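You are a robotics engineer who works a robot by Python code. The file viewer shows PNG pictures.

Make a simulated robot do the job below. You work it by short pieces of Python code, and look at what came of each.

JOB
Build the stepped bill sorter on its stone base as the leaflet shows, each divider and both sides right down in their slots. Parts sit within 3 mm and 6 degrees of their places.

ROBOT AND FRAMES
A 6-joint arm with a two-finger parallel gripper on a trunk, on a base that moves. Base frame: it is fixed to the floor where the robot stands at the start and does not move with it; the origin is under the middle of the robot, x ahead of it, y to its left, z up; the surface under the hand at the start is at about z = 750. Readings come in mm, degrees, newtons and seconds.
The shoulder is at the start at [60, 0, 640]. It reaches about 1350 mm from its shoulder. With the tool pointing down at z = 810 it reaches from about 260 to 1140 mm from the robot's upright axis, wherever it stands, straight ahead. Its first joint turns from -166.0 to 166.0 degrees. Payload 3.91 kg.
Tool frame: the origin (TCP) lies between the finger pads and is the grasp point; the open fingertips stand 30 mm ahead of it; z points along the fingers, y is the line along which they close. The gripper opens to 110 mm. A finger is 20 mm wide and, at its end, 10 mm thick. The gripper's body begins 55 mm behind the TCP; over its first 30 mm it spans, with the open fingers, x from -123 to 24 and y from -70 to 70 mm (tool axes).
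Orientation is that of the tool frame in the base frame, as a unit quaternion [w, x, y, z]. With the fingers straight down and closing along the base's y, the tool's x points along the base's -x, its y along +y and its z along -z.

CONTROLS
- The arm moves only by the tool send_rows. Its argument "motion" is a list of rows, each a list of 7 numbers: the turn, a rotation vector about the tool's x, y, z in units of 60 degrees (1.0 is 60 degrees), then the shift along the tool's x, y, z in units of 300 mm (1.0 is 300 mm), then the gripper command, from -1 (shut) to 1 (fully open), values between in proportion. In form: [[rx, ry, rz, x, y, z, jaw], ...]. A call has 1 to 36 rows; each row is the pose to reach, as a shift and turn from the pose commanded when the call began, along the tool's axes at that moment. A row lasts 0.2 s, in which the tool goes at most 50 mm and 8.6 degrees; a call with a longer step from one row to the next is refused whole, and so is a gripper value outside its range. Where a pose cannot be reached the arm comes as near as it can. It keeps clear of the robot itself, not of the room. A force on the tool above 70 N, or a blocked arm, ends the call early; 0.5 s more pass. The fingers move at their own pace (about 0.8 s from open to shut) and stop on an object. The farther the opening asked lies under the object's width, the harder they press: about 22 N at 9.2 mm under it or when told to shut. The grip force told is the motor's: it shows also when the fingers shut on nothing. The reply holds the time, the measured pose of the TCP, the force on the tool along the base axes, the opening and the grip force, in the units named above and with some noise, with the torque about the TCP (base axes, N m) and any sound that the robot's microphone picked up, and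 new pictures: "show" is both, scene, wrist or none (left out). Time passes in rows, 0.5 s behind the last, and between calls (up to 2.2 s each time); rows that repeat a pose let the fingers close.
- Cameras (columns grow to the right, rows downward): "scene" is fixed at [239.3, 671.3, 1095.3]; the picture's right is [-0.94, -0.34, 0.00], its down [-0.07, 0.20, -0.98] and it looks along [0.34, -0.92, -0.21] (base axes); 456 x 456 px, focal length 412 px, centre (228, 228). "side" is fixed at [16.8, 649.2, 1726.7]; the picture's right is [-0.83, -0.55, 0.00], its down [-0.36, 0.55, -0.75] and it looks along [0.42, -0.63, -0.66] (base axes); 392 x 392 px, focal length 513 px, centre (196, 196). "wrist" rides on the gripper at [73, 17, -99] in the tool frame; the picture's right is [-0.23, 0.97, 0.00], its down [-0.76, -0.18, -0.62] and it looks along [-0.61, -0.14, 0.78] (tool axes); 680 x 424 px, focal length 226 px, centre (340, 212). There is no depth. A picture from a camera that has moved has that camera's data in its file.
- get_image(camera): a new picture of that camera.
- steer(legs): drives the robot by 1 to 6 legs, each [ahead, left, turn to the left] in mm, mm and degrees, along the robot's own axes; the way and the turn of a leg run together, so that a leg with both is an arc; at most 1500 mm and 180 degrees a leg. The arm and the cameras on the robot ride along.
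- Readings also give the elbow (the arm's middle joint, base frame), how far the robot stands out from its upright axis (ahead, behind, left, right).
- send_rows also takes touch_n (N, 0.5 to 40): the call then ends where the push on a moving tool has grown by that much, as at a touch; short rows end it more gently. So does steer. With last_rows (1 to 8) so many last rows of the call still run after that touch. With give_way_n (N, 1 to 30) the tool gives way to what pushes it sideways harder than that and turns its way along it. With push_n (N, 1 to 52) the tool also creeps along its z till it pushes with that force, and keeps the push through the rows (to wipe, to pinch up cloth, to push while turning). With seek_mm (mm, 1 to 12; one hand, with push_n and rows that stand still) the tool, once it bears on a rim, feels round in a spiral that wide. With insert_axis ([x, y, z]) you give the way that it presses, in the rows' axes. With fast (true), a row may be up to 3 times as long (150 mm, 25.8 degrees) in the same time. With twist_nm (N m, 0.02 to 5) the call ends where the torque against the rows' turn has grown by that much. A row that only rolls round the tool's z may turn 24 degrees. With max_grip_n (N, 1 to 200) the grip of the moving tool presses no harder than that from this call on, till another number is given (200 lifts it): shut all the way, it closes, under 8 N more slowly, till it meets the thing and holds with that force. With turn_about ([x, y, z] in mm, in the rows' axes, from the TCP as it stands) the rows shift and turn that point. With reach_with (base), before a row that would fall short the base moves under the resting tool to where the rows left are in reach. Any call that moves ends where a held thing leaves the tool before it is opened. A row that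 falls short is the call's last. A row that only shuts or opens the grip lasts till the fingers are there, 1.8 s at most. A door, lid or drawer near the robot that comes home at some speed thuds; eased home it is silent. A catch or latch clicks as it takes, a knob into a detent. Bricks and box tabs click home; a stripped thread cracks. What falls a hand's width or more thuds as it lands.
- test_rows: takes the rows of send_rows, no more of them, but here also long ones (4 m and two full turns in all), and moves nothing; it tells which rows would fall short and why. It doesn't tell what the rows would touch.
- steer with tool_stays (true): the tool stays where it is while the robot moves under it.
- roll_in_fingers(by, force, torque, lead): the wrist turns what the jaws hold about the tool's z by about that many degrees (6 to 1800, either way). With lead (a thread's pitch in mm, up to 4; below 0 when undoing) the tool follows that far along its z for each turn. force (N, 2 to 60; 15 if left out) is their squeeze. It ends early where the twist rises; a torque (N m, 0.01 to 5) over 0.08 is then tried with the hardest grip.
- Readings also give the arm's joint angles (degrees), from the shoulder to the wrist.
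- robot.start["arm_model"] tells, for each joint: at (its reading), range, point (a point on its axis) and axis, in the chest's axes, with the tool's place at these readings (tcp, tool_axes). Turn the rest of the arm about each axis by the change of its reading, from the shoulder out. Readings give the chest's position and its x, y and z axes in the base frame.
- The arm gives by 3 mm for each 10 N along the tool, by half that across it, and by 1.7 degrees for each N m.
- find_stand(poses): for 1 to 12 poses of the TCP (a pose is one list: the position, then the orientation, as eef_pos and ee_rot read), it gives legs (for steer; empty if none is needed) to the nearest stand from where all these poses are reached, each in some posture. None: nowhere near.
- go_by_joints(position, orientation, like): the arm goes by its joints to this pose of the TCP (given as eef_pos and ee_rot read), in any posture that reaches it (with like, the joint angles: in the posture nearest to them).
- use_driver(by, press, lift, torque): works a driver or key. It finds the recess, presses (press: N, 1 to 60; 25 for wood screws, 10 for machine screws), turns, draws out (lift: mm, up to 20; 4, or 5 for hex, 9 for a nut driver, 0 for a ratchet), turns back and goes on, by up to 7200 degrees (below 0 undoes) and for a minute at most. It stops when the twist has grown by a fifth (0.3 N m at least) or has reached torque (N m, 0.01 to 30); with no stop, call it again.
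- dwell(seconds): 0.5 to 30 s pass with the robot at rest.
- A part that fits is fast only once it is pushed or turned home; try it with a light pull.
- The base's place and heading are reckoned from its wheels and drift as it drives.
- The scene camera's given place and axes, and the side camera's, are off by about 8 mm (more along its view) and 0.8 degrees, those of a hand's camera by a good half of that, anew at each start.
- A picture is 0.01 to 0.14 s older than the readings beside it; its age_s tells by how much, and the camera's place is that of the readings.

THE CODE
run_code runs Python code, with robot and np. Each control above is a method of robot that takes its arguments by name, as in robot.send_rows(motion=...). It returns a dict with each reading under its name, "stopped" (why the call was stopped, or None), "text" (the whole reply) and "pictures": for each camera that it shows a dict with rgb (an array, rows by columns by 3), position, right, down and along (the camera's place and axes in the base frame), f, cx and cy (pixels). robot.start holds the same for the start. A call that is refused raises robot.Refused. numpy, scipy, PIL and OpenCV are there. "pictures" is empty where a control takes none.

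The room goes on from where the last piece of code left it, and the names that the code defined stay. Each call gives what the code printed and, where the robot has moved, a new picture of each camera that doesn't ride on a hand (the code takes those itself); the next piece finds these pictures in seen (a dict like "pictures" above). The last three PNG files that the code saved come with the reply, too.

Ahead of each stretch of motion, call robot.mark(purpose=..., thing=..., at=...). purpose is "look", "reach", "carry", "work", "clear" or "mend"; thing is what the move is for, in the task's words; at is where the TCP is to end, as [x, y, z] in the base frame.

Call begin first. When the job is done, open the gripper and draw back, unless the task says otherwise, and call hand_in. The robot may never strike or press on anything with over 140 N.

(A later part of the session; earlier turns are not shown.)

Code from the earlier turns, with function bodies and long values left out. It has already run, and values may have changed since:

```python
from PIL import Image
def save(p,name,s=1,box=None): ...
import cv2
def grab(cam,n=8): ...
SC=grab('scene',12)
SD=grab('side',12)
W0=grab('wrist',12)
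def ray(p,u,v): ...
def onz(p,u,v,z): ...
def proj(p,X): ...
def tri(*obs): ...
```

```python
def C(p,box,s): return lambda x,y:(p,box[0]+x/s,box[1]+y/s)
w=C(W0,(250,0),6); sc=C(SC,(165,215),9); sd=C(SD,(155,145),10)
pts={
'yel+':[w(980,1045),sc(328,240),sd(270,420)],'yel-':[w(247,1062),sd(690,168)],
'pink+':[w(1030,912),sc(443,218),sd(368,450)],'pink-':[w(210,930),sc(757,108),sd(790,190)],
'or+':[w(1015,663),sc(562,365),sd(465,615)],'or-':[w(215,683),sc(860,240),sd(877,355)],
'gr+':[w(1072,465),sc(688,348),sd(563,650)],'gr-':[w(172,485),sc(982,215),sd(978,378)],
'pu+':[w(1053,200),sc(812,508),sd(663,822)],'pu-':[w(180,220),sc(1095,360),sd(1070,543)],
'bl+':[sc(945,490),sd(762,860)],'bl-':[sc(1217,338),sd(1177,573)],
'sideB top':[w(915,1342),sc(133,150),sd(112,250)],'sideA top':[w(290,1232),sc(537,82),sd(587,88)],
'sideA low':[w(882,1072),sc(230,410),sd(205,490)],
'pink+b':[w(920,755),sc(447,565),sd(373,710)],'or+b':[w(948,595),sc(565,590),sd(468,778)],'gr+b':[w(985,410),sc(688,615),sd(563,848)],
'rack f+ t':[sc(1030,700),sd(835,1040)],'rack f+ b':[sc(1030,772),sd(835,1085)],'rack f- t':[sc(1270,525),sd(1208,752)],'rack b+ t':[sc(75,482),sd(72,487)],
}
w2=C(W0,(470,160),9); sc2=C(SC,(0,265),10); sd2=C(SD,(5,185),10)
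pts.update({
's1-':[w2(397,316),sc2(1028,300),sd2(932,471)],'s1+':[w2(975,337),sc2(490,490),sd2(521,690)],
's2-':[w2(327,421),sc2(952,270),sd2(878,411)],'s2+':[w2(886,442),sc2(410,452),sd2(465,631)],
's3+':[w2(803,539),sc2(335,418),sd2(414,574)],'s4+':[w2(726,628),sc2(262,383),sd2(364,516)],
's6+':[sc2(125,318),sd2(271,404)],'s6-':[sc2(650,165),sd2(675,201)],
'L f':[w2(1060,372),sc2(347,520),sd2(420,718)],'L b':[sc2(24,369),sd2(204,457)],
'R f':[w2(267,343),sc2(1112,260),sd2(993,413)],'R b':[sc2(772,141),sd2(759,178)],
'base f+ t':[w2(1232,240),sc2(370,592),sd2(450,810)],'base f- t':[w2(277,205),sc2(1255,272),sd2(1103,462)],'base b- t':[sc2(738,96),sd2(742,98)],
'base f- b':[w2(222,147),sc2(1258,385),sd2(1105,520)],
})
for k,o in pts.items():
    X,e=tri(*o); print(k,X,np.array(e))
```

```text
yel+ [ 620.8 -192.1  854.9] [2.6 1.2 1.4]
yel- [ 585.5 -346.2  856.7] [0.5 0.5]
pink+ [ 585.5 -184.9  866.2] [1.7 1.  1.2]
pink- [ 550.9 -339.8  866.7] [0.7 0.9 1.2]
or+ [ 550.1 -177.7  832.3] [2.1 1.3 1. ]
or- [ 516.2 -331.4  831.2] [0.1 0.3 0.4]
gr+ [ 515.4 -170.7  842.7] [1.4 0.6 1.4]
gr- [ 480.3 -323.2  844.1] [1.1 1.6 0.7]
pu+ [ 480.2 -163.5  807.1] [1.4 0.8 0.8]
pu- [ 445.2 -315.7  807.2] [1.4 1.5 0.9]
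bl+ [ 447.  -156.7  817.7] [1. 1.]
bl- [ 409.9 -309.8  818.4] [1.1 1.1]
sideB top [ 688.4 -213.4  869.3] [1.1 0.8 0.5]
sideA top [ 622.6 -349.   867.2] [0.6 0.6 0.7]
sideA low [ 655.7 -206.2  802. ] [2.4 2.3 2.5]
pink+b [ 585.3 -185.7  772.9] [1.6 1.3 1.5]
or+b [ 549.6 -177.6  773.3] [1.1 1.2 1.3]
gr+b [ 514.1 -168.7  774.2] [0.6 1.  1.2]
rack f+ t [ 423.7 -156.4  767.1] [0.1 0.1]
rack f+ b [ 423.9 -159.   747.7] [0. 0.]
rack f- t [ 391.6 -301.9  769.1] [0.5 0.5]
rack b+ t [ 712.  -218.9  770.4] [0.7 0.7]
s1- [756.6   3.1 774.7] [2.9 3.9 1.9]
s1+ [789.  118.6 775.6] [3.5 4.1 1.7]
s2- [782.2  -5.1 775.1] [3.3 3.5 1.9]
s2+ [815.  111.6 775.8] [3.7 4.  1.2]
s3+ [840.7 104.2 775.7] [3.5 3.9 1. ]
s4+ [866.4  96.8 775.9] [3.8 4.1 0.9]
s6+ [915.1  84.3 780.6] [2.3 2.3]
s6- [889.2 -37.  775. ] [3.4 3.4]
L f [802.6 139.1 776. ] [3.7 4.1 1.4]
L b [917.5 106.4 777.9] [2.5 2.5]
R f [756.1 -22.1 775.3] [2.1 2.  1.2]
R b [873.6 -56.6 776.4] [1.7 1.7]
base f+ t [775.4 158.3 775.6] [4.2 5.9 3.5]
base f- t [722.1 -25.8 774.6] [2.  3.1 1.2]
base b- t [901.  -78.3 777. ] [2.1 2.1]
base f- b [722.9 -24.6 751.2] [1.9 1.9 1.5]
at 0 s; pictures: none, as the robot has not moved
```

```python
import time
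w=C(W0,(0,0),2); sc=C(SC,(0,0),3); sd=C(SD,(0,0),3)
for k,o in {'head f+ t':[w(272,432),sc(797,566),sd(783,352)],'head f- t':[w(52,436),sc(843,553),sd(846,320)],'head b+ t':[w(303,474),sc(773,558)],
 'box f+ t':[w(361,190),sc(862,708),sd(828,500)],
 'prn f- t':[w(1262,458),sd(43,753)],'prn f- b':[w(1200,408),sd(62,810)],
 'leaf tl':[sc(320,504),sd(312,293)],'leaf bl':[sc(462,823),sd(441,583)],'leaf tr':[sc(598,484),sd(628,146)],
 'rail':[sc(320,753),sd(322,490)]}.items():
    X,e=tri(*o); print(k,X,np.array(e))
save(W0,'a.png',8,(550,170,680,300))
ims=[robot.get_image(camera='wrist')['pictures']['wrist'] for _ in range(4)]
print([ (i['rgb'].mean().round(1),i['position']) for i in ims])
print(np.std(ims[0]['rgb'].astype(float)-ims[1]['rgb']))
print(repr(ims[0]['right']*1000),ims[0]['along']*1000)
```

```text
head f+ t [ 542.3 -465.1  953.1] [1.6 1.2 1.5]
head f- t [ 517.4 -547.2  958.2] [2.9 1.9 2.2]
head b+ t [ 563.5 -459.1  960.2] [0.3 0.3]
box f+ t [ 470.4 -443.9  825.2] [0.7 0.5 0.9]
prn f- t [844.7 191.1 817.3] [2. 2.]
prn f- b [840.4 193.2 751.2] [3.5 3.5]
leaf tl [ 899.1 -225.6 1018.2] [1. 1.]
leaf bl [ 761.4 -208.4  752.4] [1.8 1.8]
leaf tr [ 825.6 -641.4 1015.2] [0.7 0.7]
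rail [ 907.8 -213.2  799.5] [0.1 0.1]
[(np.float64(113.5), array([ 457.1, -252.1, 1112.6])), (np.float64(113.6), array([ 457.1, -252.1, 1112.6])), (np.float64(119.0), array([ 457.1, -252.1, 1112.6])), (np.float64(114.9), array([ 457.1, -252.1, 1112.6]))]
1.0843728676269417
array([227.6, 973.7,   1.1]) [ 606.3 -140.8 -782.7]
at 0 s; pictures: a.png
```

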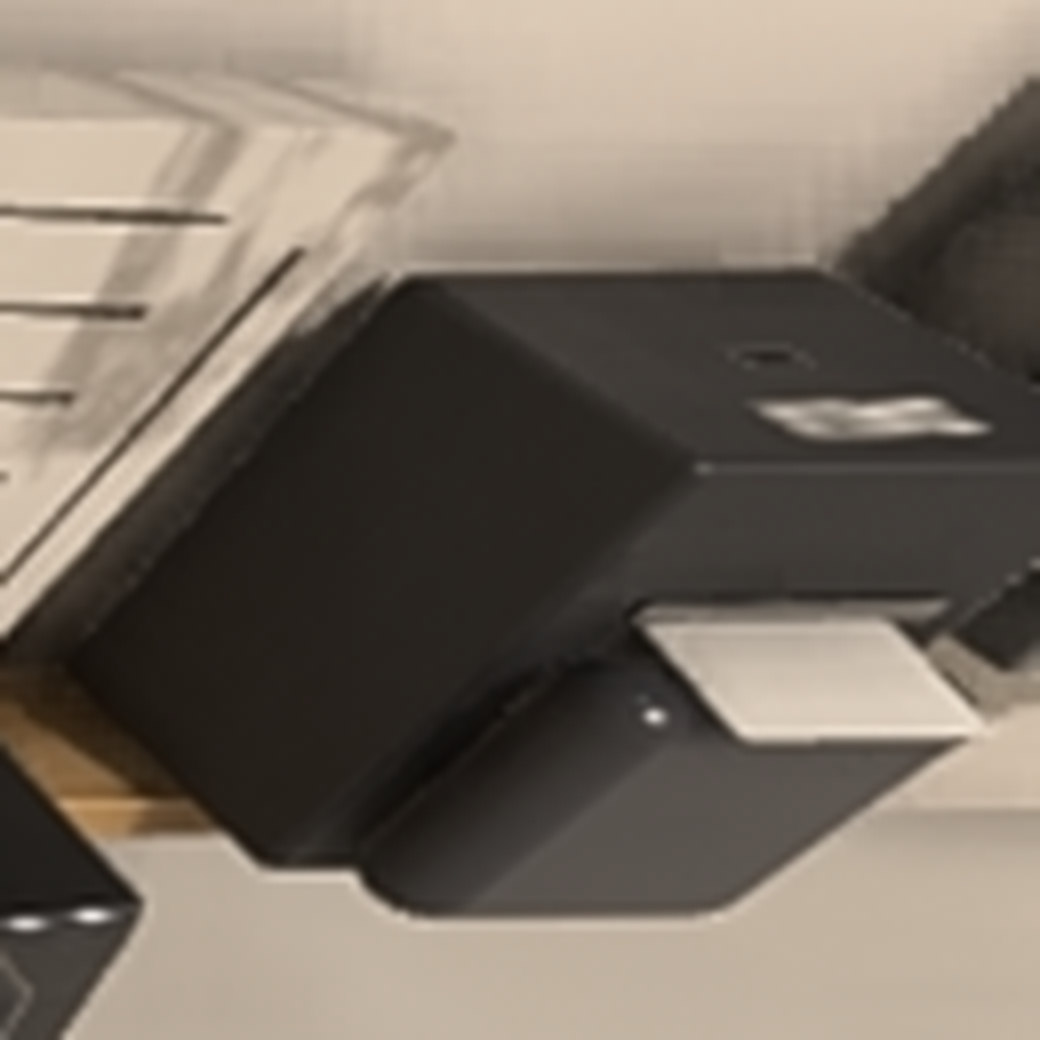

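```python
from scipy.spatial.transform import Rotation as Rot, Slerp
R0=np.diag([-1.,1.,-1.])
def Ryaw(a): return Rot.from_euler('z',a,degrees=True).as_matrix()@R0
def pose(r):
    q=r['ee_rot']; return np.array(r['eef_pos'],float), Rot.from_quat([q[1],q[2],q[3],q[0]]).as_matrix()
def jaw(mm): return mm/55.-1
ST={'p':np.array([529.0,-269.4,1013.7]),'R':R0.copy(),'j':1.0,'last':robot.start}
LOG=[]
def mkrows(poses):
    p0,Rc=ST['p'],ST['R']
    return [list(Rot.from_matrix(Rc.T@R).as_rotvec(degrees=True)/60)+list(Rc.T@(np.array(p)-p0)/300)+[float(j)] for p,R,j in poses]
def rep(r):
    p,R=pose(r)
    print('t',r['t'],'pos',p,'d_cmd',np.round(p-ST['p'],2),'drot',np.round(Rot.from_matrix(R@ST['R'].T).as_rotvec(degrees=True),2).tolist(),'F',r['force'],'M',r['moment'],'w',r['grip_width'],'gf',r['grip_force'],'stop',r['stopped'])
    ex=[l for l in r['text'].split('\n') if l.split(':')[0] not in ('t','eef_pos','ee_rot','force','moment','grip_width','grip_force','joint angles','elbow','robot x, y, heading','stands out','chest position','chest axes')]
    if ex: print('   ',ex)
def send(poses,**kw):
    r=robot.send_rows(motion=mkrows(poses),**kw)
    ST['p'],ST['R'],ST['j']=np.array(poses[-1][0],float),poses[-1][1],poses[-1][2]; ST['last']=r; LOG.append(r)
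    rep(r); return r
def path(wps,j=None,vmax=42,wmax=7.5,blend=40,acc=16,rot_span=(0,1),jspan=(0,1),R1=None):
    # wps: positions; rounded corners, eased speed
    P=[ST['p']]+[np.array(w,float) for w in wps]
    pts=[P[0]]
    for i in range(1,len(P)-1):
        a,b,c=P[i-1],P[i],P[i+1]
        bl=blend[i-1] if hasattr(blend,'__len__') else blend
        la=min(bl,np.linalg.norm(b-a)*(1 if i==1 else .5)); lc=min(bl,np.linalg.norm(c-b)*(1 if i==len(P)-2 else .5))
        s=b+(a-b)/np.linalg.norm(a-b)*la; e=b+(c-b)/np.linalg.norm(c-b)*lc
        for t in np.linspace(0,1,20): pts.append((1-t)**2*s+2*t*(1-t)*b+t*t*e)
    pts.append(P[-1]); pts=np.array(pts)
    S=np.r_[0,np.cumsum(np.linalg.norm(np.diff(pts,axis=0),axis=1)+1e-9)]; L=S[-1]
    R1=ST['R'] if R1 is None else R1
    rv=Rot.from_matrix(ST['R'].T@R1).as_rotvec(degrees=True); ang=np.linalg.norm(rv)
    s=np.linspace(0,L,2001); u=s/L
    fr=np.clip((u-rot_span[0])/(rot_span[1]-rot_span[0]),0,1)
    dth=np.gradient(fr*ang,s)
    v=np.minimum(vmax,wmax/np.maximum(dth,1e-9)); v[0]=v[-1]=0
    a_=min(acc,v.max()/2.2); ds=L/2000
    for i in range(1,2001): v[i]=min(v[i],np.sqrt(v[i-1]**2+2*a_*ds))
    for i in range(1999,-1,-1): v[i]=min(v[i],np.sqrt(v[i+1]**2+2*a_*ds))
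    T=np.r_[0,np.cumsum(ds/((v[1:]+v[:-1])/2))]; n=int(np.ceil(T[-1]))
    out=[]; j=ST['j'] if j is None else j
    for k in range(1,n+1):
        sk=np.interp(T[-1]*k/n,T,s); f=np.interp(sk,s,fr)
        p=np.array([np.interp(sk,S,pts[:,i]) for i in range(3)])
        fj=np.clip((k/n-jspan[0])/(jspan[1]-jspan[0]),0,1)
        out.append((p,ST['R']@Rot.from_rotvec(rv*f,degrees=True).as_matrix(),ST['j']+(j-ST['j'])*fj))
    return out
VIEWS={}
def wview(name,n=6):
    p=grab('wrist',n); p['tp'],p['tR']=pose(ST['last']); p['cp'],p['cR']=ST['p'].copy(),ST['R'].copy(); p['r']=ST['last']; VIEWS[name]=p; return p
W0['tp'],W0['tR']=pose(robot.start); W0['cp'],W0['cR']=ST['p'].copy(),R0.copy(); W0['r']=robot.start; VIEWS['start']=W0
ps=path([[568.2,-262.3,922]],j=jaw(26),R1=Ryaw(77.2),jspan=(0,.85))
print(len(ps)); print(robot.test_rows(motion=mkrows(ps))['text'])
robot.mark(purpose='reach',thing='pink $100 divider',at=[568,-262,870])
r=send(ps)
print(r['text'])
V=wview('pink_hover'); save(V,'a.png',2)
```

```text
13
every row is in reach
t 3.8 pos [ 568.7 -260.1  923.4] d_cmd [0.5 2.2 1.4] drot [0.2, 0.3, -0.27] F [0.2, -0.6, 0.6] M [0.0, 0.02, 0.01] w 25.8 gf 0.0 stop None
    ["joints allow a turn about the tool's z of: [270.0, -60.0]"]
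t: 3.8
eef_pos: [568.7, -260.1, 923.4]
ee_rot: [-0.001, -0.622, 0.783, 0.003]
force: [0.2, -0.6, 0.6]
moment: [0.0, 0.02, 0.01]
grip_width: 25.8
grip_force: 0.0
joint angles: [27.2, -1.5, 0.0, 107.2, 0.1, 74.5, -104.2]
elbow: [88.8, -13.2, 1235.3]
joints allow a turn about the tool's z of: [270.0, -60.0]
robot x, y, heading: [2.6, -1.0, 0.2]
stands out: [633.0, 305.0, 305.0, 356.0]
chest position: [62.7, 0.3, 639.2]
chest axes: [[1.0, 0.0, -0.0026], [0.0, 1.0, 0.0008], [0.0026, -0.0008, 1.0]]
at 4 s; pictures: scene, side, a.png
```

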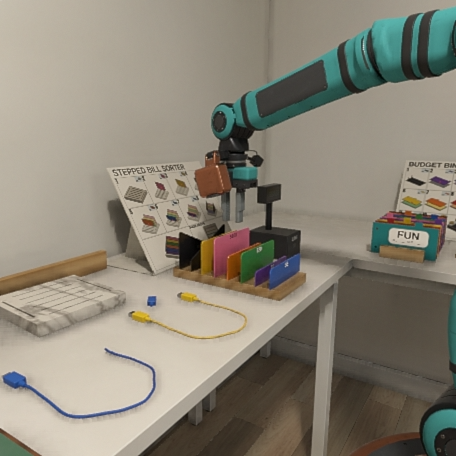

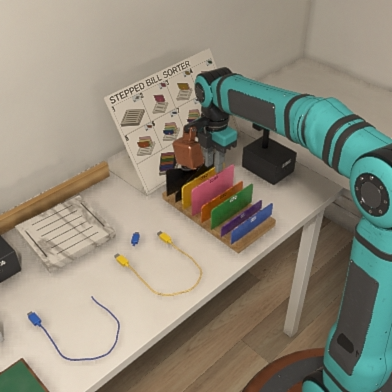

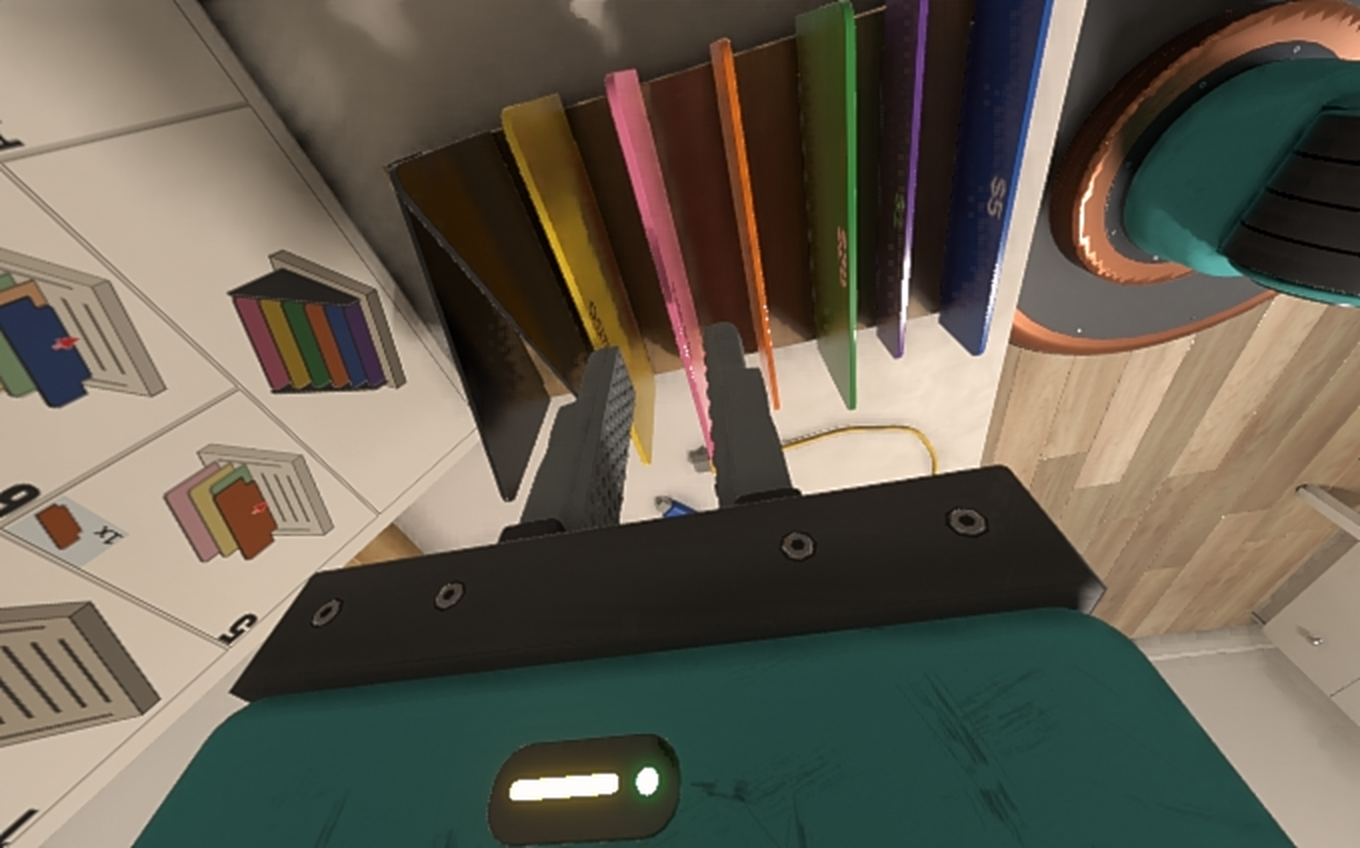

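```python
def gam(p,g=0.7):
    return (255*(np.clip(p['rgbf'],0,255)/255)**g).astype(np.uint8)
save(gam(V),'a.png',7,(180,0,380,130))
save(gam(V),'b.png',7,(230,140,430,280))
save(gam(V),'c.png',5,(0,110,220,380))
for p in (W0,V):
    print(p['tR'].T@(p['position']-p['tp']), (p['tR'].T@np.array([p['right'],p['down'],p['along']]).T).T*1000)
```

```text
[ 72.1  17.3 -98.8] [[-227.6  973.8   -1.6]
 [-760.7 -178.9 -623.9]
 [-607.9 -140.8  781.5]]
[ 73.6  16.5 -99.8] [[-225.1  974.3   -0.7]
 [-761.5 -176.3 -623.7]
 [-607.8 -139.8  781.7]]
at 4 s; pictures: a.png, b.png, c.png
```

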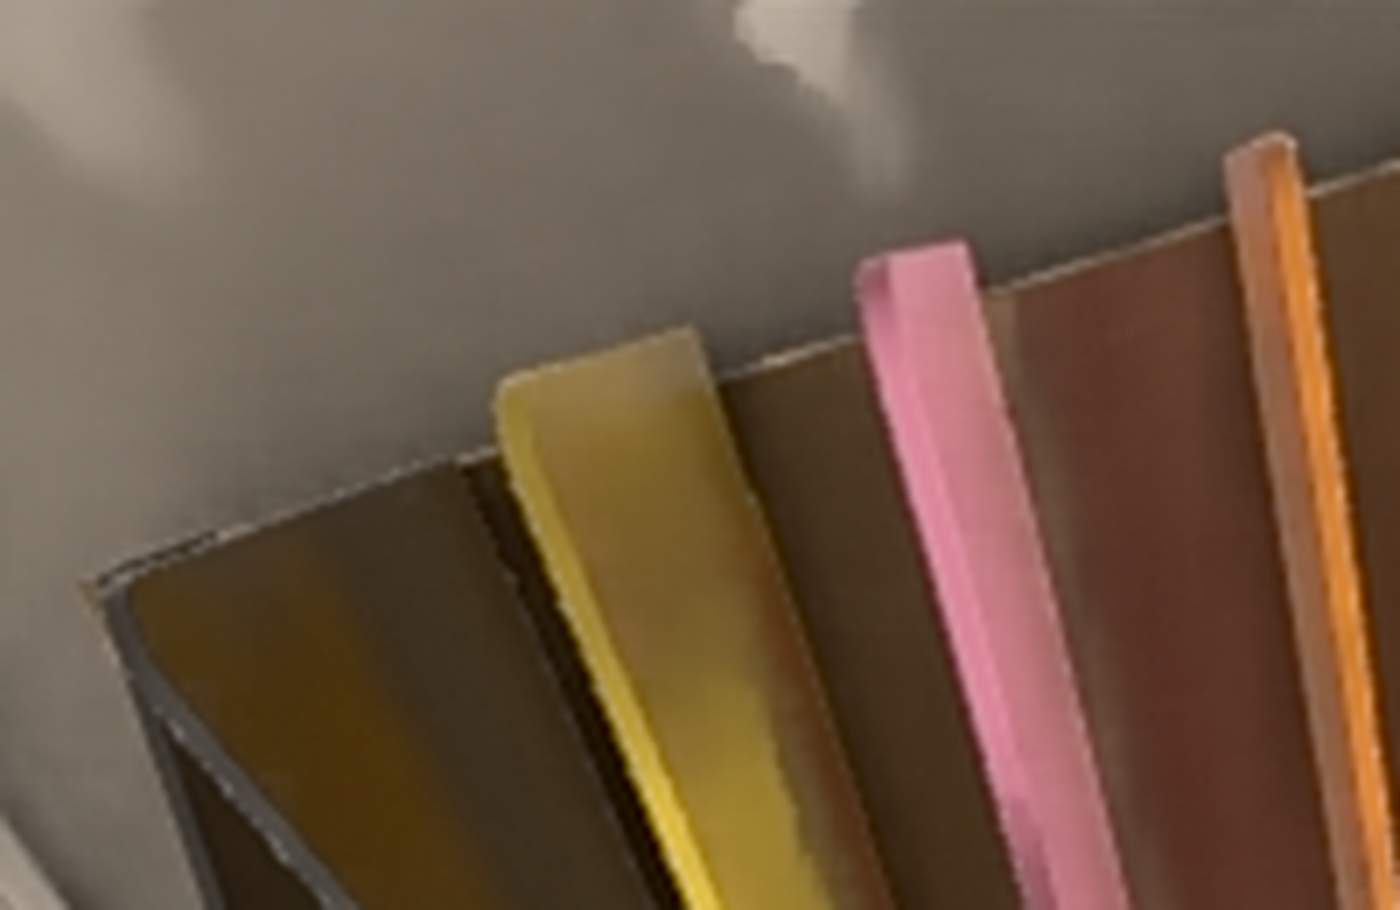

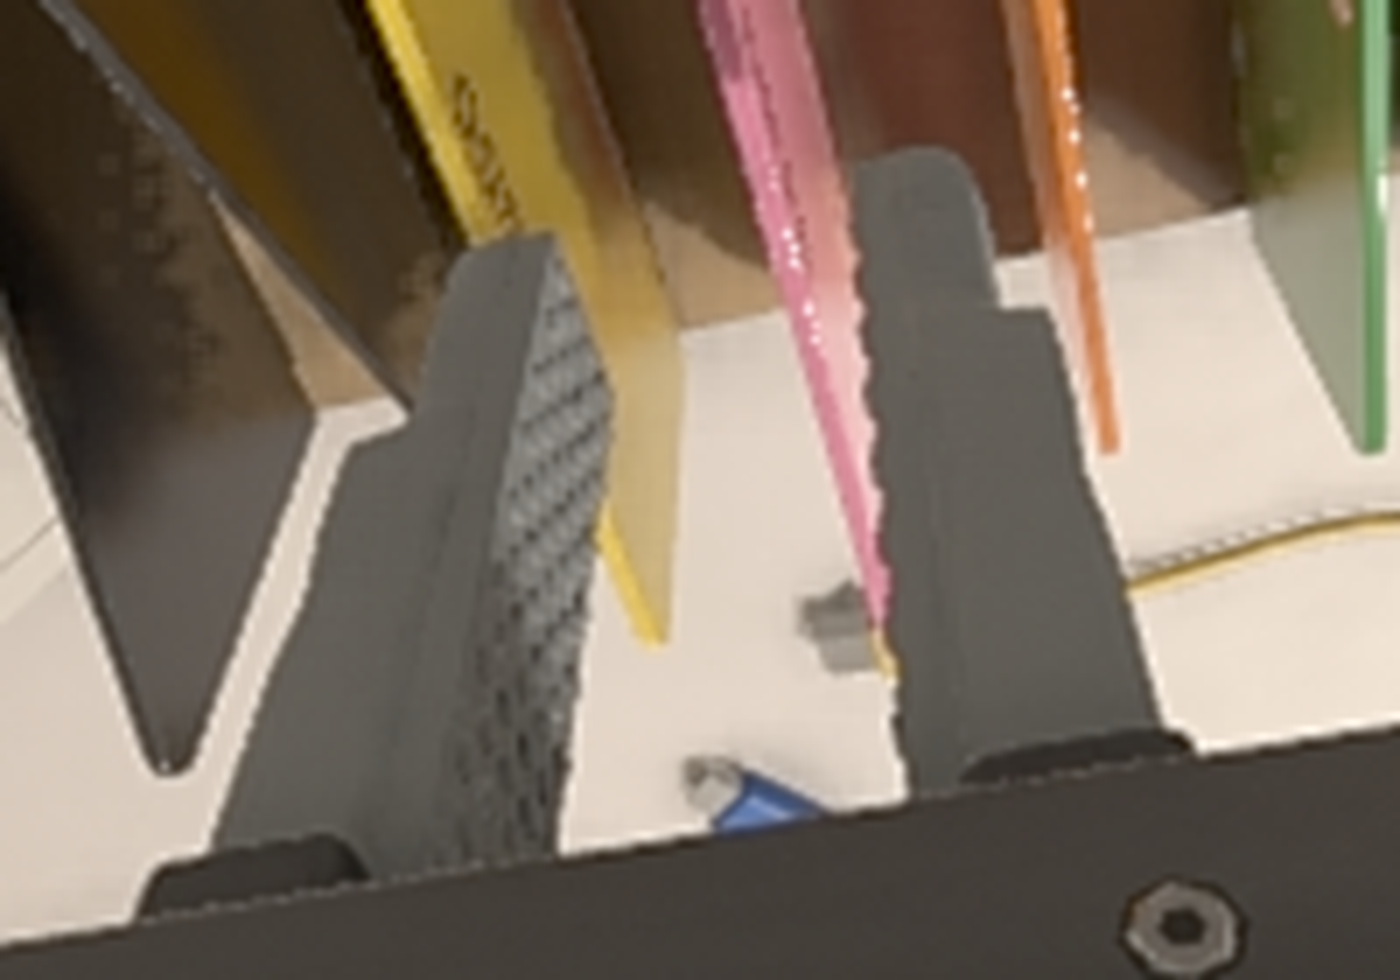

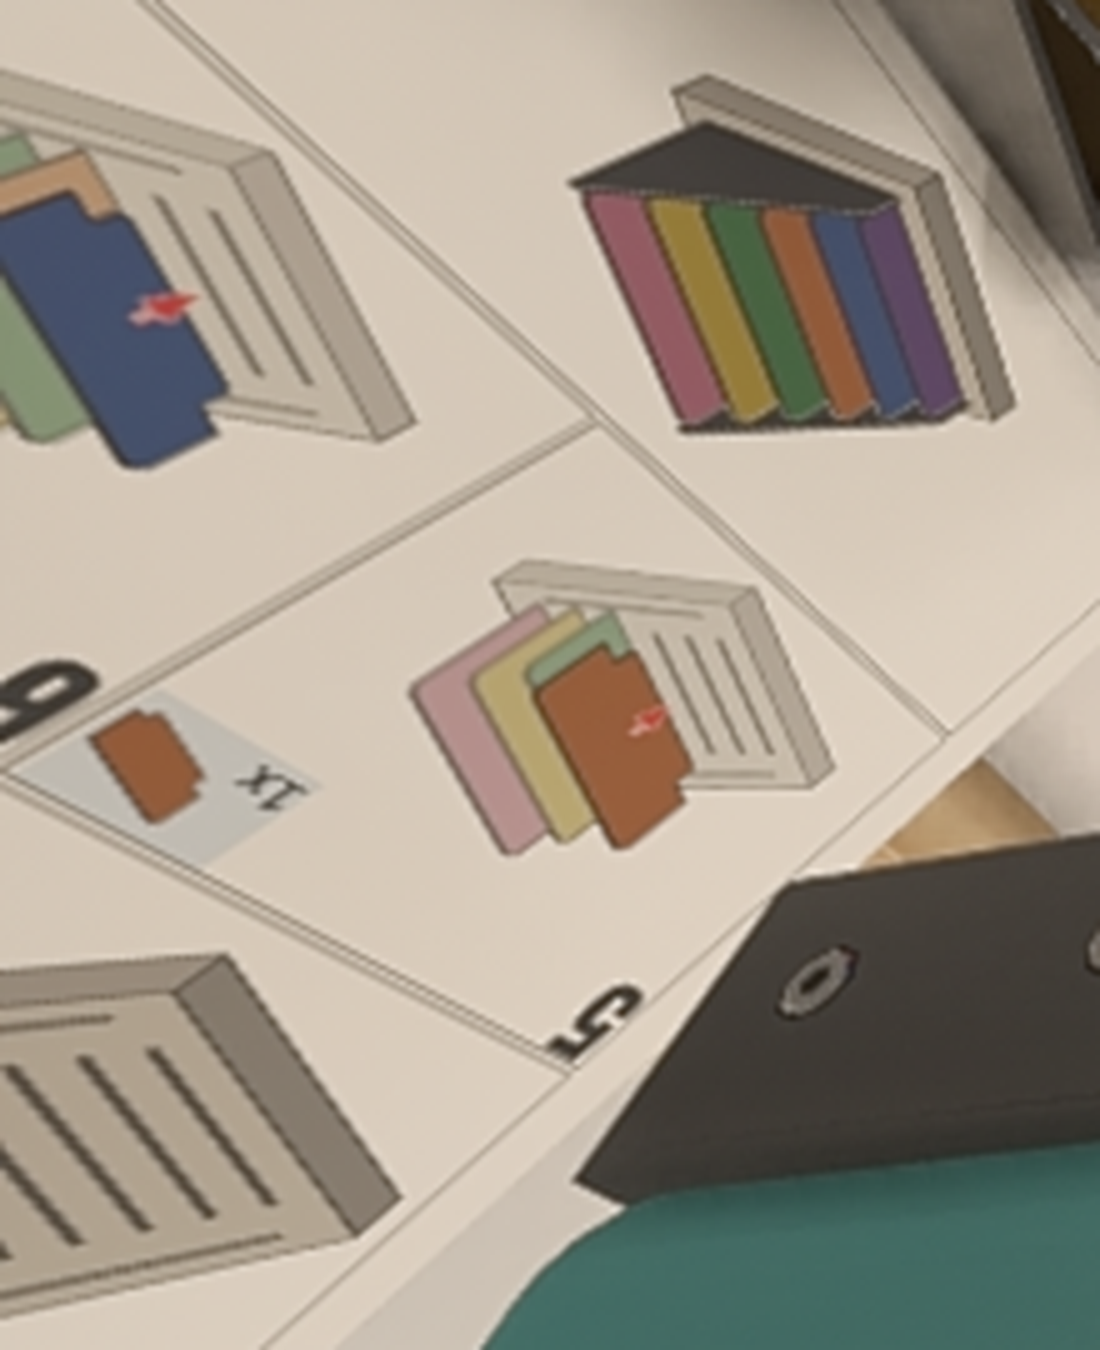

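```python
from scipy.optimize import least_squares
from scipy.ndimage import map_coordinates, gaussian_filter
az=np.radians(13.08); el=np.arccos(0.7816)
CR=np.array([[-np.sin(az),np.cos(az),0],[-np.cos(el)*np.cos(az),-np.cos(el)*np.sin(az),-np.sin(el)],[-np.sin(el)*np.cos(az),-np.sin(el)*np.sin(az),np.cos(el)]]).T
CP=np.array([72.9,16.9,-99.3])
def camR(p):
    M=np.array([p['right'],p['down'],p['along']]).T; U,_,Vt=np.linalg.svd(M); return U@Vt
def tool_from_cam(p):
    R=camR(p)@CR.T; return p['position']-R@CP,R
for p in (W0,V):
    t,R=tool_from_cam(p); print(t,t-p['cp'],np.round(Rot.from_matrix(R@p['cR'].T).as_rotvec(degrees=True),2).tolist())
SC['kind']='sc'; SD['kind']='sd'
PAR={}; SIG={}; PRI={}
def addp(k,v,s): PAR[k]=float(v); PRI[k]=float(v); SIG[k]=s
for c,st,sr in (('w',4,.45),('sc',9,.8),('sd',9,.8)):
    for a in 'xyz': addp(c+'t'+a,0,st); addp(c+'r'+a,0,sr)
    addp(c+'f',0,.002); addp(c+'k',0,.002)
def cam(p,P):
    c=p.get('kind','w')
    if 'Rn' not in p: p['Rn']=camR(p)
    R=p['Rn']; o=p['position']+R@np.array([P[c+'tx'],P[c+'ty'],P[c+'tz']])
    R=R@cv2.Rodrigues(np.radians([P[c+'rx'],P[c+'ry'],P[c+'rz']]))[0]
    return o,R,p['f']*(1+P[c+'f']),P[c+'k']
def prj(p,X,P=None,cm=None):
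    o,R,f,k=cm or cam(p,P or PAR); Y=(np.atleast_2d(X)-o)@R; n=Y[:,:2]/Y[:,2:]
    return n*(1+k*(n**2).sum(1,keepdims=True))*f+[p['cx'],p['cy']]
def cal(p):
    o,R,f,k=cam(p,PAR); q=dict(p); q.update(position=o,right=R[:,0],down=R[:,1],along=R[:,2],f=f); return q
for k,v,s in [('rx',568,20),('ry',-262,20),('ra',-12.8,3),('rp',36,2),('rz',772,10),('pw',158,5),('pt',3,1),('h0',35,5),('dh',12,2),
              ('bx',838,20),('by',40,20),('ba',-15.7,3),('bz',775,10),('bp',27,2),('bl',121,5),('sy',84,3),('sl',121,5),('sw',3.6,1)]: addp(k,v,s)
RI={'blue':-4,'purple':-3,'green':-2,'orange':-1,'pink':0,'yellow':1,'A':2,'B':3}; HI={'purple':0,'blue':1,'orange':2,'green':3,'yellow':4,'pink':5}
def fr(x,y,a,u,v,z):
    a=np.radians(a); return np.array([x+u*np.cos(a)-v*np.sin(a),y+u*np.sin(a)+v*np.cos(a),z])
def rk(P,u,v,h): return fr(P['rx'],P['ry'],P['ra'],u,v,P['rz']+h)
def bs(P,u,v,h=0): return fr(P['bx'],P['by'],P['ba'],u,v,P['bz']+h)
def pl(n,su,sv,top): return lambda P: rk(P,RI[n]*P['rp']+su*P['pt']/2,sv*P['pw']/2,top*(P['h0']+HI[n]*P['dh']))
def sl(i,sv): return lambda P: bs(P,(i-3.5)*P['bp'],sv*P['bl']/2)
def ss(sv,su): return lambda P: bs(P,su*P['sl']/2,sv*P['sy'])
def tl(p,x,y,z):
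    t,R=tool_from_cam(p); X=t+R@np.array([x,y,z]); return lambda P:X
PO=[]
for k,n in {'yel':'yellow','pink':'pink','or':'orange','gr':'green','pu':'purple','bl':'blue'}.items():
    for s_,sv in (('+',1),('-',-1)):
        for o in pts[k+s_]: PO.append((o,pl(n,0,sv,1),.7))
    for o in pts.get(k+'+b',[]): PO.append((o,pl(n,-1,1,0),.6))
for k in ('s1-','s1+','s2-','s2+','s3+','s4+','s6+','s6-'):
    for o in pts[k]: PO.append((o,sl(int(k[1]),1 if k[2]=='+' else -1),.5 if o[0] is not SC else 1))
for k in ('L f','L b','R f','R b'):
    for o in pts[k]: PO.append((o,ss(1 if k[0]=='L' else -1,1 if k[2]=='b' else -1),.5))
a=C(V,(180,0),7); b=C(V,(230,140),7); w=C(W0,(0,0),2)
PO+=[(a(965,240),pl('pink',-1,-1,0),.5),(a(693,325),pl('yellow',-1,-1,0),.5),(a(1225,158),pl('orange',1,-1,0),.5),(b(682,340),pl('yellow',-1,1,0),.7),
 (b(659,655),pl('yellow',0,1,1),1),(b(1111,460),pl('orange',0,1,1),1),(b(1375,462),pl('green',0,1,1),1),(b(1245,222),pl('green',1,1,0),1),
 (b(555,232),tl(V,10,-12.9,30),1.5),(b(615,395),tl(V,-10,-12.9,30),1.5),(b(853,160),tl(V,10,12.9,30),1.5),
 (w(497,373),tl(W0,10,-55,30),1.5),(w(525,415),tl(W0,-10,-55,30),1.5),(w(840,298),tl(W0,10,55,30),1.5),(w(841,355),tl(W0,-10,55,30),1.5)]
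EO=[]  # edge obs: (view, fnA, fnB, pixels, sigma)
def resid(P,detail=False):
    cms={}; out=[]
    def cm(p):
        if id(p) not in cms: cms[id(p)]=cam(p,P)
        return cms[id(p)]
    for (p,u,v),fn,s in PO: out.append((prj(p,fn(P),cm=cm(p))[0]-[u,v])/s)
    for p,fa,fb,px,s,*_ in EO:
        A,B=prj(p,np.array([fa(P),fb(P)]),cm=cm(p)); d=(B-A)/np.linalg.norm(B-A)
        out.append((px-A)@np.array([-d[1],d[0]])/s)
    return out if detail else np.concatenate(out)
def solve(keys=None,show=True):
    keys=keys or list(PAR)
    sg=np.array([SIG[k] for k in keys]); pr=np.array([PRI[k] for k in keys])
    def f(x):
        P=dict(PAR); P.update(zip(keys,x*sg+pr)); return np.r_[resid(P),x]
    s=least_squares(f,(np.array([PAR[k] for k in keys])-pr)/sg,loss='soft_l1',f_scale=1.5)
    PAR.update(zip(keys,s.x*sg+pr)); sd_=np.sqrt(np.diag(np.linalg.inv(s.jac.T@s.jac)))*sg
    if show: print('rms',round(float(np.sqrt(np.mean(s.fun**2))),2),'  '.join(f'{k}={PAR[k]:.3f}±{e:.2f}' for k,e in zip(keys,sd_)))
solve()
print([np.round(x*o[2],1).tolist() for x,o in zip(resid(PAR,True)[-15:],PO[-15:])])
```

```text
[ 529.8 -268.9 1013.2] [ 0.8  0.5 -0.5] [0.09, 0.08, -0.08]
[ 568.8 -260.8  923.8] [0.6 1.5 1.8] [0.21, 0.34, -0.2]
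rms 0.5 wtx=4.257±0.76  wrx=0.235±0.21  wty=-1.603±0.69  wry=-0.157±0.22  wtz=0.132±1.13  wrz=0.214±0.24  wf=-0.000±0.00  wk=-0.001±0.00  sctx=4.714±5.47  scrx=0.125±0.27  scty=7.362±4.67  scry=-0.275±0.32  sctz=4.077±4.92  scrz=-0.399±0.22  scf=0.000±0.00  sck=-0.000±0.00  sdtx=2.841±6.88  sdrx=-0.200±0.28  sdty=2.203±6.74  sdry=-0.164±0.29  sdtz=0.719±6.17  sdrz=-0.000±0.24  sdf=-0.000±0.00  sdk=0.000±0.00  rx=566.901±0.33  ry=-257.787±0.34  ra=-12.459±0.30  rp=36.002±0.22  rz=769.652±1.83  pw=157.833±0.93  pt=2.529±0.48  h0=34.069±1.05  dh=11.832±0.25  bx=834.797±2.17  by=45.335±2.15  ba=-16.070±0.31  bz=771.086±2.16  bp=26.901±0.28  bl=120.541±0.84  sy=83.468±0.54  sl=119.893±1.27  sw=3.600±1.00
[[-0.3, 0.0], [0.3, 0.1], [-0.0, -0.2], [-0.1, 1.5], [-0.9, -0.6], [-0.1, 0.0], [-0.1, -0.2], [0.4, 1.0], [1.2, -0.9], [1.6, 1.1], [-1.6, 0.7], [1.2, -1.1], [0.4, 1.2], [0.0, -0.5], [0.0, -0.0]]
at 4 s; pictures: none, as the robot has not moved
```

```python
from scipy.ndimage import spline_filter
def samp(p,xy):
    if 'spl' not in p: p['spl']=[spline_filter(p['rgbf'][...,c],3) for c in range(3)]
    return np.stack([map_coordinates(s,[xy[...,1]-.5,xy[...,0]-.5],order=3,prefilter=False,mode='nearest') for s in p['spl']],-1)
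def handmask(p):
    m=np.zeros(p['rgb'].shape[:2],np.uint8)
    if p.get('kind','w')!='w': return m
    cv2.fillPoly(m,[np.array([[156,285],[502,231],[553,295],[680,424],[60,424]],np.int32)],1)
    t,R=tool_from_cam(p); h=p['r']['grip_width']/2
    for s in (1,-1):
        for (z0,z1,th,xw) in ((30,-60,10.5,10),(0,-60,16,10),(-43,-60,19,13)):
            c=np.array([[x,s*(h+y),z] for x in (-xw,xw) for y in (0,th) for z in (z0,z1)])
            cv2.fillConvexPoly(m,cv2.convexHull(prj(p,t+c@R.T).astype(np.int32)),1)
    return cv2.dilate(m,np.ones((7,7),np.uint8))
def meas(p,A,B,tr=(0.05,.95),rng=2.0,mode='edge',step=4,thr=6,mask=None,lat=1.5):
    a,b=prj(p,np.array([A+(B-A)*tr[0],A+(B-A)*tr[1]])); L=np.linalg.norm(b-a)
    if L<1e-3 or L>3000: return np.zeros((0,2))
    d=(b-a)/L; n=np.array([-d[1],d[0]]); out=[]; H,W=p['rgb'].shape[:2]
    if mask is None:
        if 'mask' not in p: p['mask']=handmask(p)
        mask=p['mask']
    s=np.arange(-rng-1.5,rng+1.51,.1); N=max(1,int(L/step))
    for t in (np.arange(N)+.5)/N:
        c=a+(b-a)*t
        if not(3<c[0]<W-3 and 3<c[1]<H-3) or mask[int(c[1]),int(c[0])]: continue
        pr=samp(p,c+s[:,None,None]*n+np.linspace(-lat,lat,5)[None,:,None]*d).mean(1)
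        if mode=='edge': g=np.linalg.norm(np.gradient(pr,.1,axis=0),axis=1)
        elif mode=='dark':
            y=pr.mean(1); g=np.linspace(y[:5].mean(),y[-5:].mean(),len(y))-y
        i=15+np.argmax(g[15:-15])
        if g[i]<thr or i in (15,len(s)-16): continue
        lo=i;hi=i
        while lo>0 and g[lo]>.5*g[i]: lo-=1
        while hi<len(s)-1 and g[hi]>.5*g[i]: hi+=1
        wt=np.clip(g[lo:hi+1]-.5*g[i],0,None); out.append(c+n*(wt@s[lo:hi+1])/wt.sum())
    return np.array(out).reshape(-1,2)
def addE(p,fa,fb,tag,s=.25,**kw):
    px=meas(p,fa(PAR),fb(PAR),**kw)
    if len(px): EO.append((p,fa,fb,px,s*max(1,np.sqrt(len(px)/4)),tag))
def plate_edges(p,names,tag,bottom=(),ends=()):
    o=cam(p,PAR)[0]
    for n in names:
        c=pl(n,0,0,1)(PAR); a=np.radians(PAR['ra']); su=np.sign((o-c)@[np.cos(a),np.sin(a),0])
        addE(p,pl(n,-su,-1,1),pl(n,-su,1,1),tag)
        if n in bottom: addE(p,pl(n,su,-1,0),pl(n,su,1,0),tag,s=.5)
        if n in ends:
            for sv in (1,-1):
                sve=np.sign((o-pl(n,0,sv,1)(PAR))@[-np.sin(a),np.cos(a),0])==sv
                s2=-su if sve else su
                addE(p,pl(n,s2,sv,0),pl(n,s2,sv,1),tag,tr=(.25,.85))
def overlay(p,name,s=2,box=None,segs=None,g=.7,obs=True):
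    H,W=p['rgb'].shape[:2]; box=box or (0,0,W,H)
    im=np.array(Image.fromarray(gam(p,g)).crop(box).resize((int((box[2]-box[0])*s),int((box[3]-box[1])*s)),Image.BICUBIC))
    T=lambda q:tuple(int(x) for x in np.clip(((q-box[:2])*s-.5)*16,-1e6,1e6))
    if obs:
      for q,fa,fb,px,*_ in EO:
        if q is p:
            A,B=prj(p,np.array([fa(PAR),fb(PAR)])); cv2.line(im,T(A),T(B),(0,255,255),1,cv2.LINE_AA,4)
            for x in px: cv2.circle(im,T(x),24,(255,0,0),-1,cv2.LINE_AA,4)
    for sg in segs or []:
        A,B=prj(p,np.array(sg[:2])); cv2.line(im,T(A),T(B),sg[2] if len(sg)>2 else (0,255,0),1,cv2.LINE_AA,4)
    Image.fromarray(im).save(name)
for it in range(2):
    EO.clear()
    plate_edges(W0,['purple','green','orange','pink','yellow'],'r0',bottom=['green','orange','pink'],ends=['green','orange','pink','yellow'])
    plate_edges(V,['blue','purple','green','orange','pink','yellow'],'r1',bottom=['green','orange','pink','yellow'],ends=['blue','green','pink','yellow'])
    solve(show=it==1)
overlay(V,'a.png',4,(180,0,540,260)); overlay(W0,'b.png',5,(250,0,460,230))
print(pl('pink',0,0,1)(PAR))
```

```text
rms 0.47 wtx=3.905±0.51  wrx=-0.123±0.09  wty=-2.536±0.51  wry=-0.009±0.18  wtz=-0.474±0.79  wrz=0.297±0.23  wf=-0.001±0.00  wk=-0.000±0.00  sctx=5.634±5.51  scrx=0.139±0.26  scty=4.373±4.34  scry=-0.307±0.32  sctz=5.624±4.29  scrz=-0.294±0.19  scf=0.001±0.00  sck=-0.000±0.00  sdtx=4.019±6.92  sdrx=-0.169±0.28  sdty=0.391±6.56  sdry=-0.202±0.29  sdtz=1.649±5.45  sdrz=0.078±0.23  sdf=0.000±0.00  sdk=0.000±0.00  rx=566.382±0.16  ry=-257.535±0.16  ra=-12.358±0.28  rp=35.656±0.13  rz=772.999±1.10  pw=157.254±0.53  pt=3.344±0.12  h0=33.959±0.61  dh=11.886±0.08  bx=834.039±2.03  by=44.576±1.83  ba=-16.099±0.31  bz=775.288±1.46  bp=26.828±0.27  bl=120.364±0.78  sy=83.257±0.50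  sl=119.657±1.23  sw=3.600±1.00
[ 566.4 -257.5  866.4]
at 4 s; pictures: a.png, b.png
```

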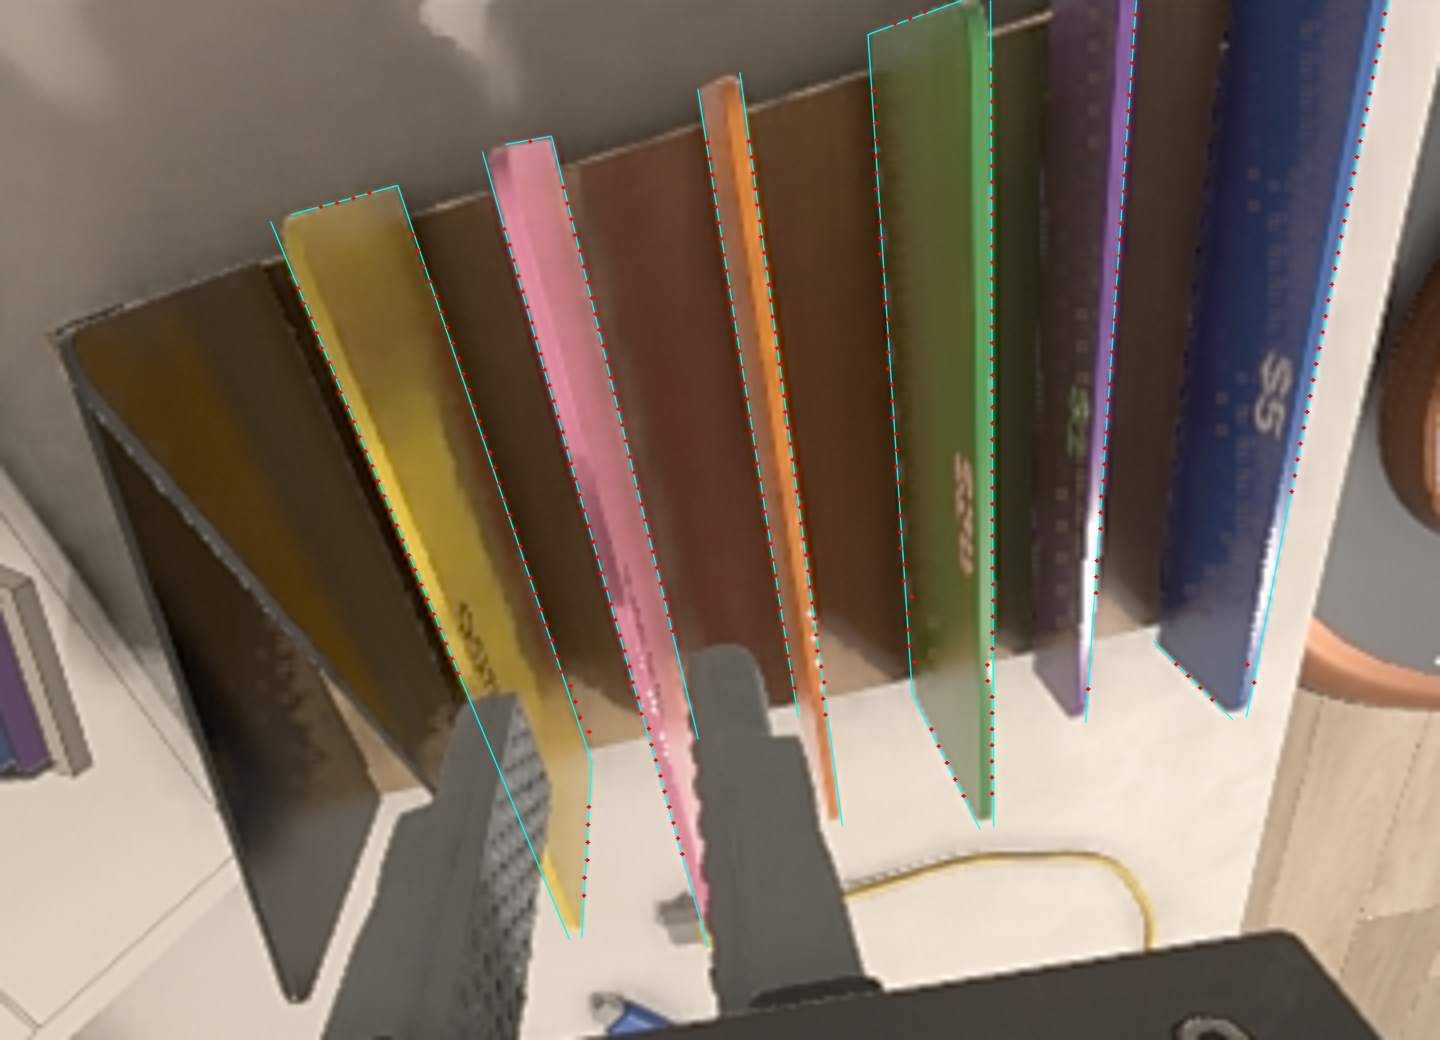

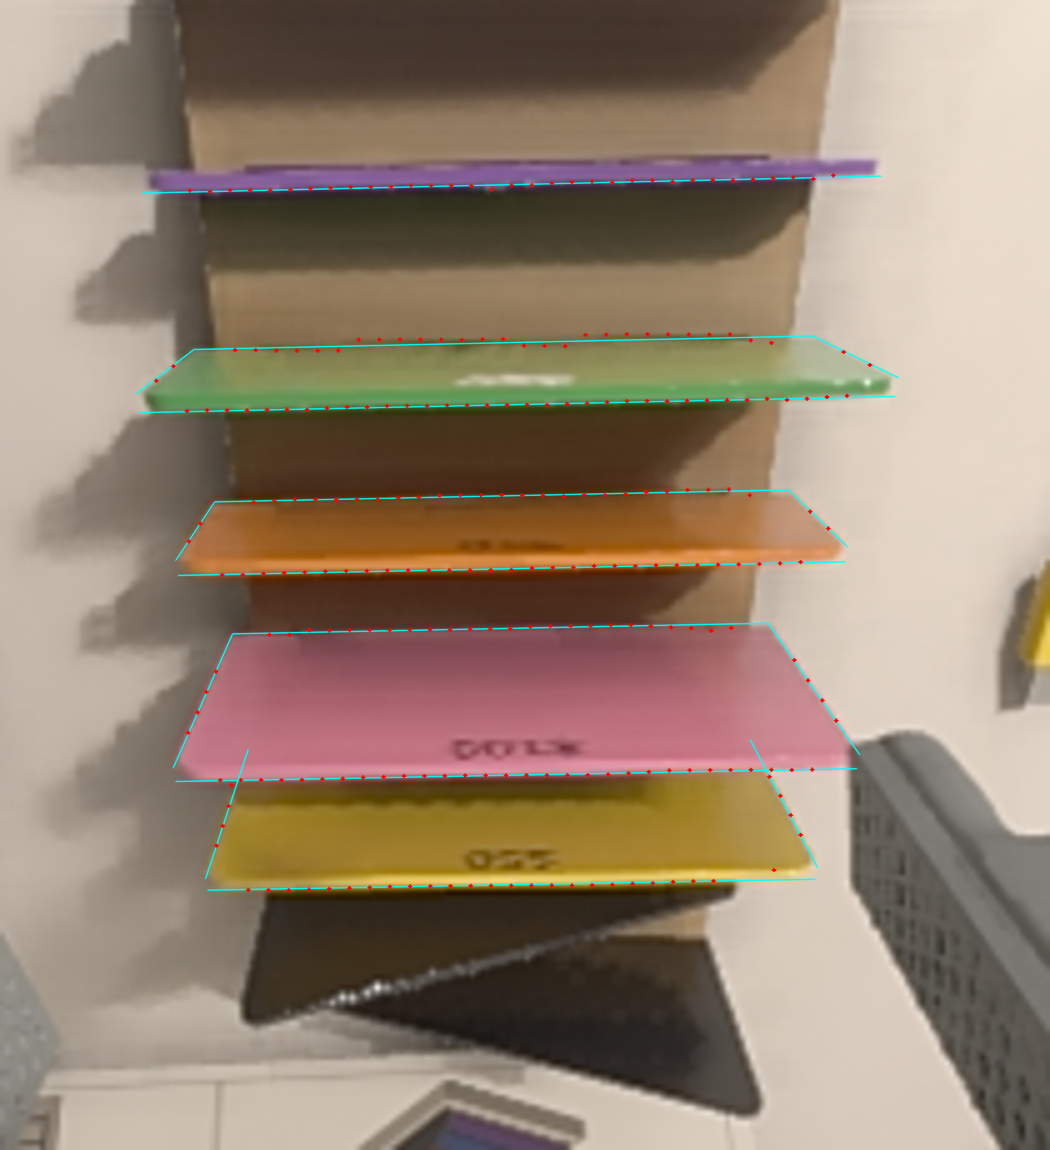

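```python
def err(p):
    t,R=tool_from_cam(p); e=t-p['cp']; er=Rot.from_matrix(R@p['cR'].T).as_rotvec(degrees=True)
    print('tool',np.round(t,2).tolist(),'yaw/tilt',np.round(Rot.from_matrix(R@R0.T).as_euler('zxy',degrees=True),2).tolist(),'err',np.round(e,2).tolist(),np.round(er,2).tolist()); return e,er
def comp(target,Rt,e,er,k=1.):
    return np.array(target)-k*e, Rot.from_rotvec(-k*er,degrees=True).as_matrix()@Rt
e,er=err(V)
tg=pl('pink',0,0,1)(PAR)-[0,0,8]
p1,R1=comp(tg,Ryaw(90+PAR['ra']),e,er,.7)
robot.mark(purpose='reach',thing='pink $100 divider',at=list(tg))
r=send(path([p1],R1=R1,acc=10,rot_span=(0,.5)))
V2=wview('pink_at'); err(V2); print(tg,90+PAR['ra']); save(gam(V2),'a.png',2)
```

```text
tool [568.77, -260.81, 923.85] yaw/tilt [77.0, 0.21, 0.34] err [0.57, 1.49, 1.85] [0.21, 0.34, -0.2]
t 5.4 pos [ 566.1 -257.8  858.2] d_cmd [0.1 0.8 1.1] drot [0.11, -0.08, 0.13] F [0.1, -0.4, -0.4] M [0.02, 0.01, -0.03] w 25.8 gf 0.1 stop None
    ["joints allow a turn about the tool's z of: [270.0, -60.0]"]
tool [564.3, -257.57, 860.19] yaw/tilt [77.88, 0.06, -0.22] err [-1.68, 1.01, 3.1] [0.2, 0.02, 0.1]
[ 566.4 -257.5  858.4] 77.64157869178139
at 5 s; pictures: scene, side, a.png
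```

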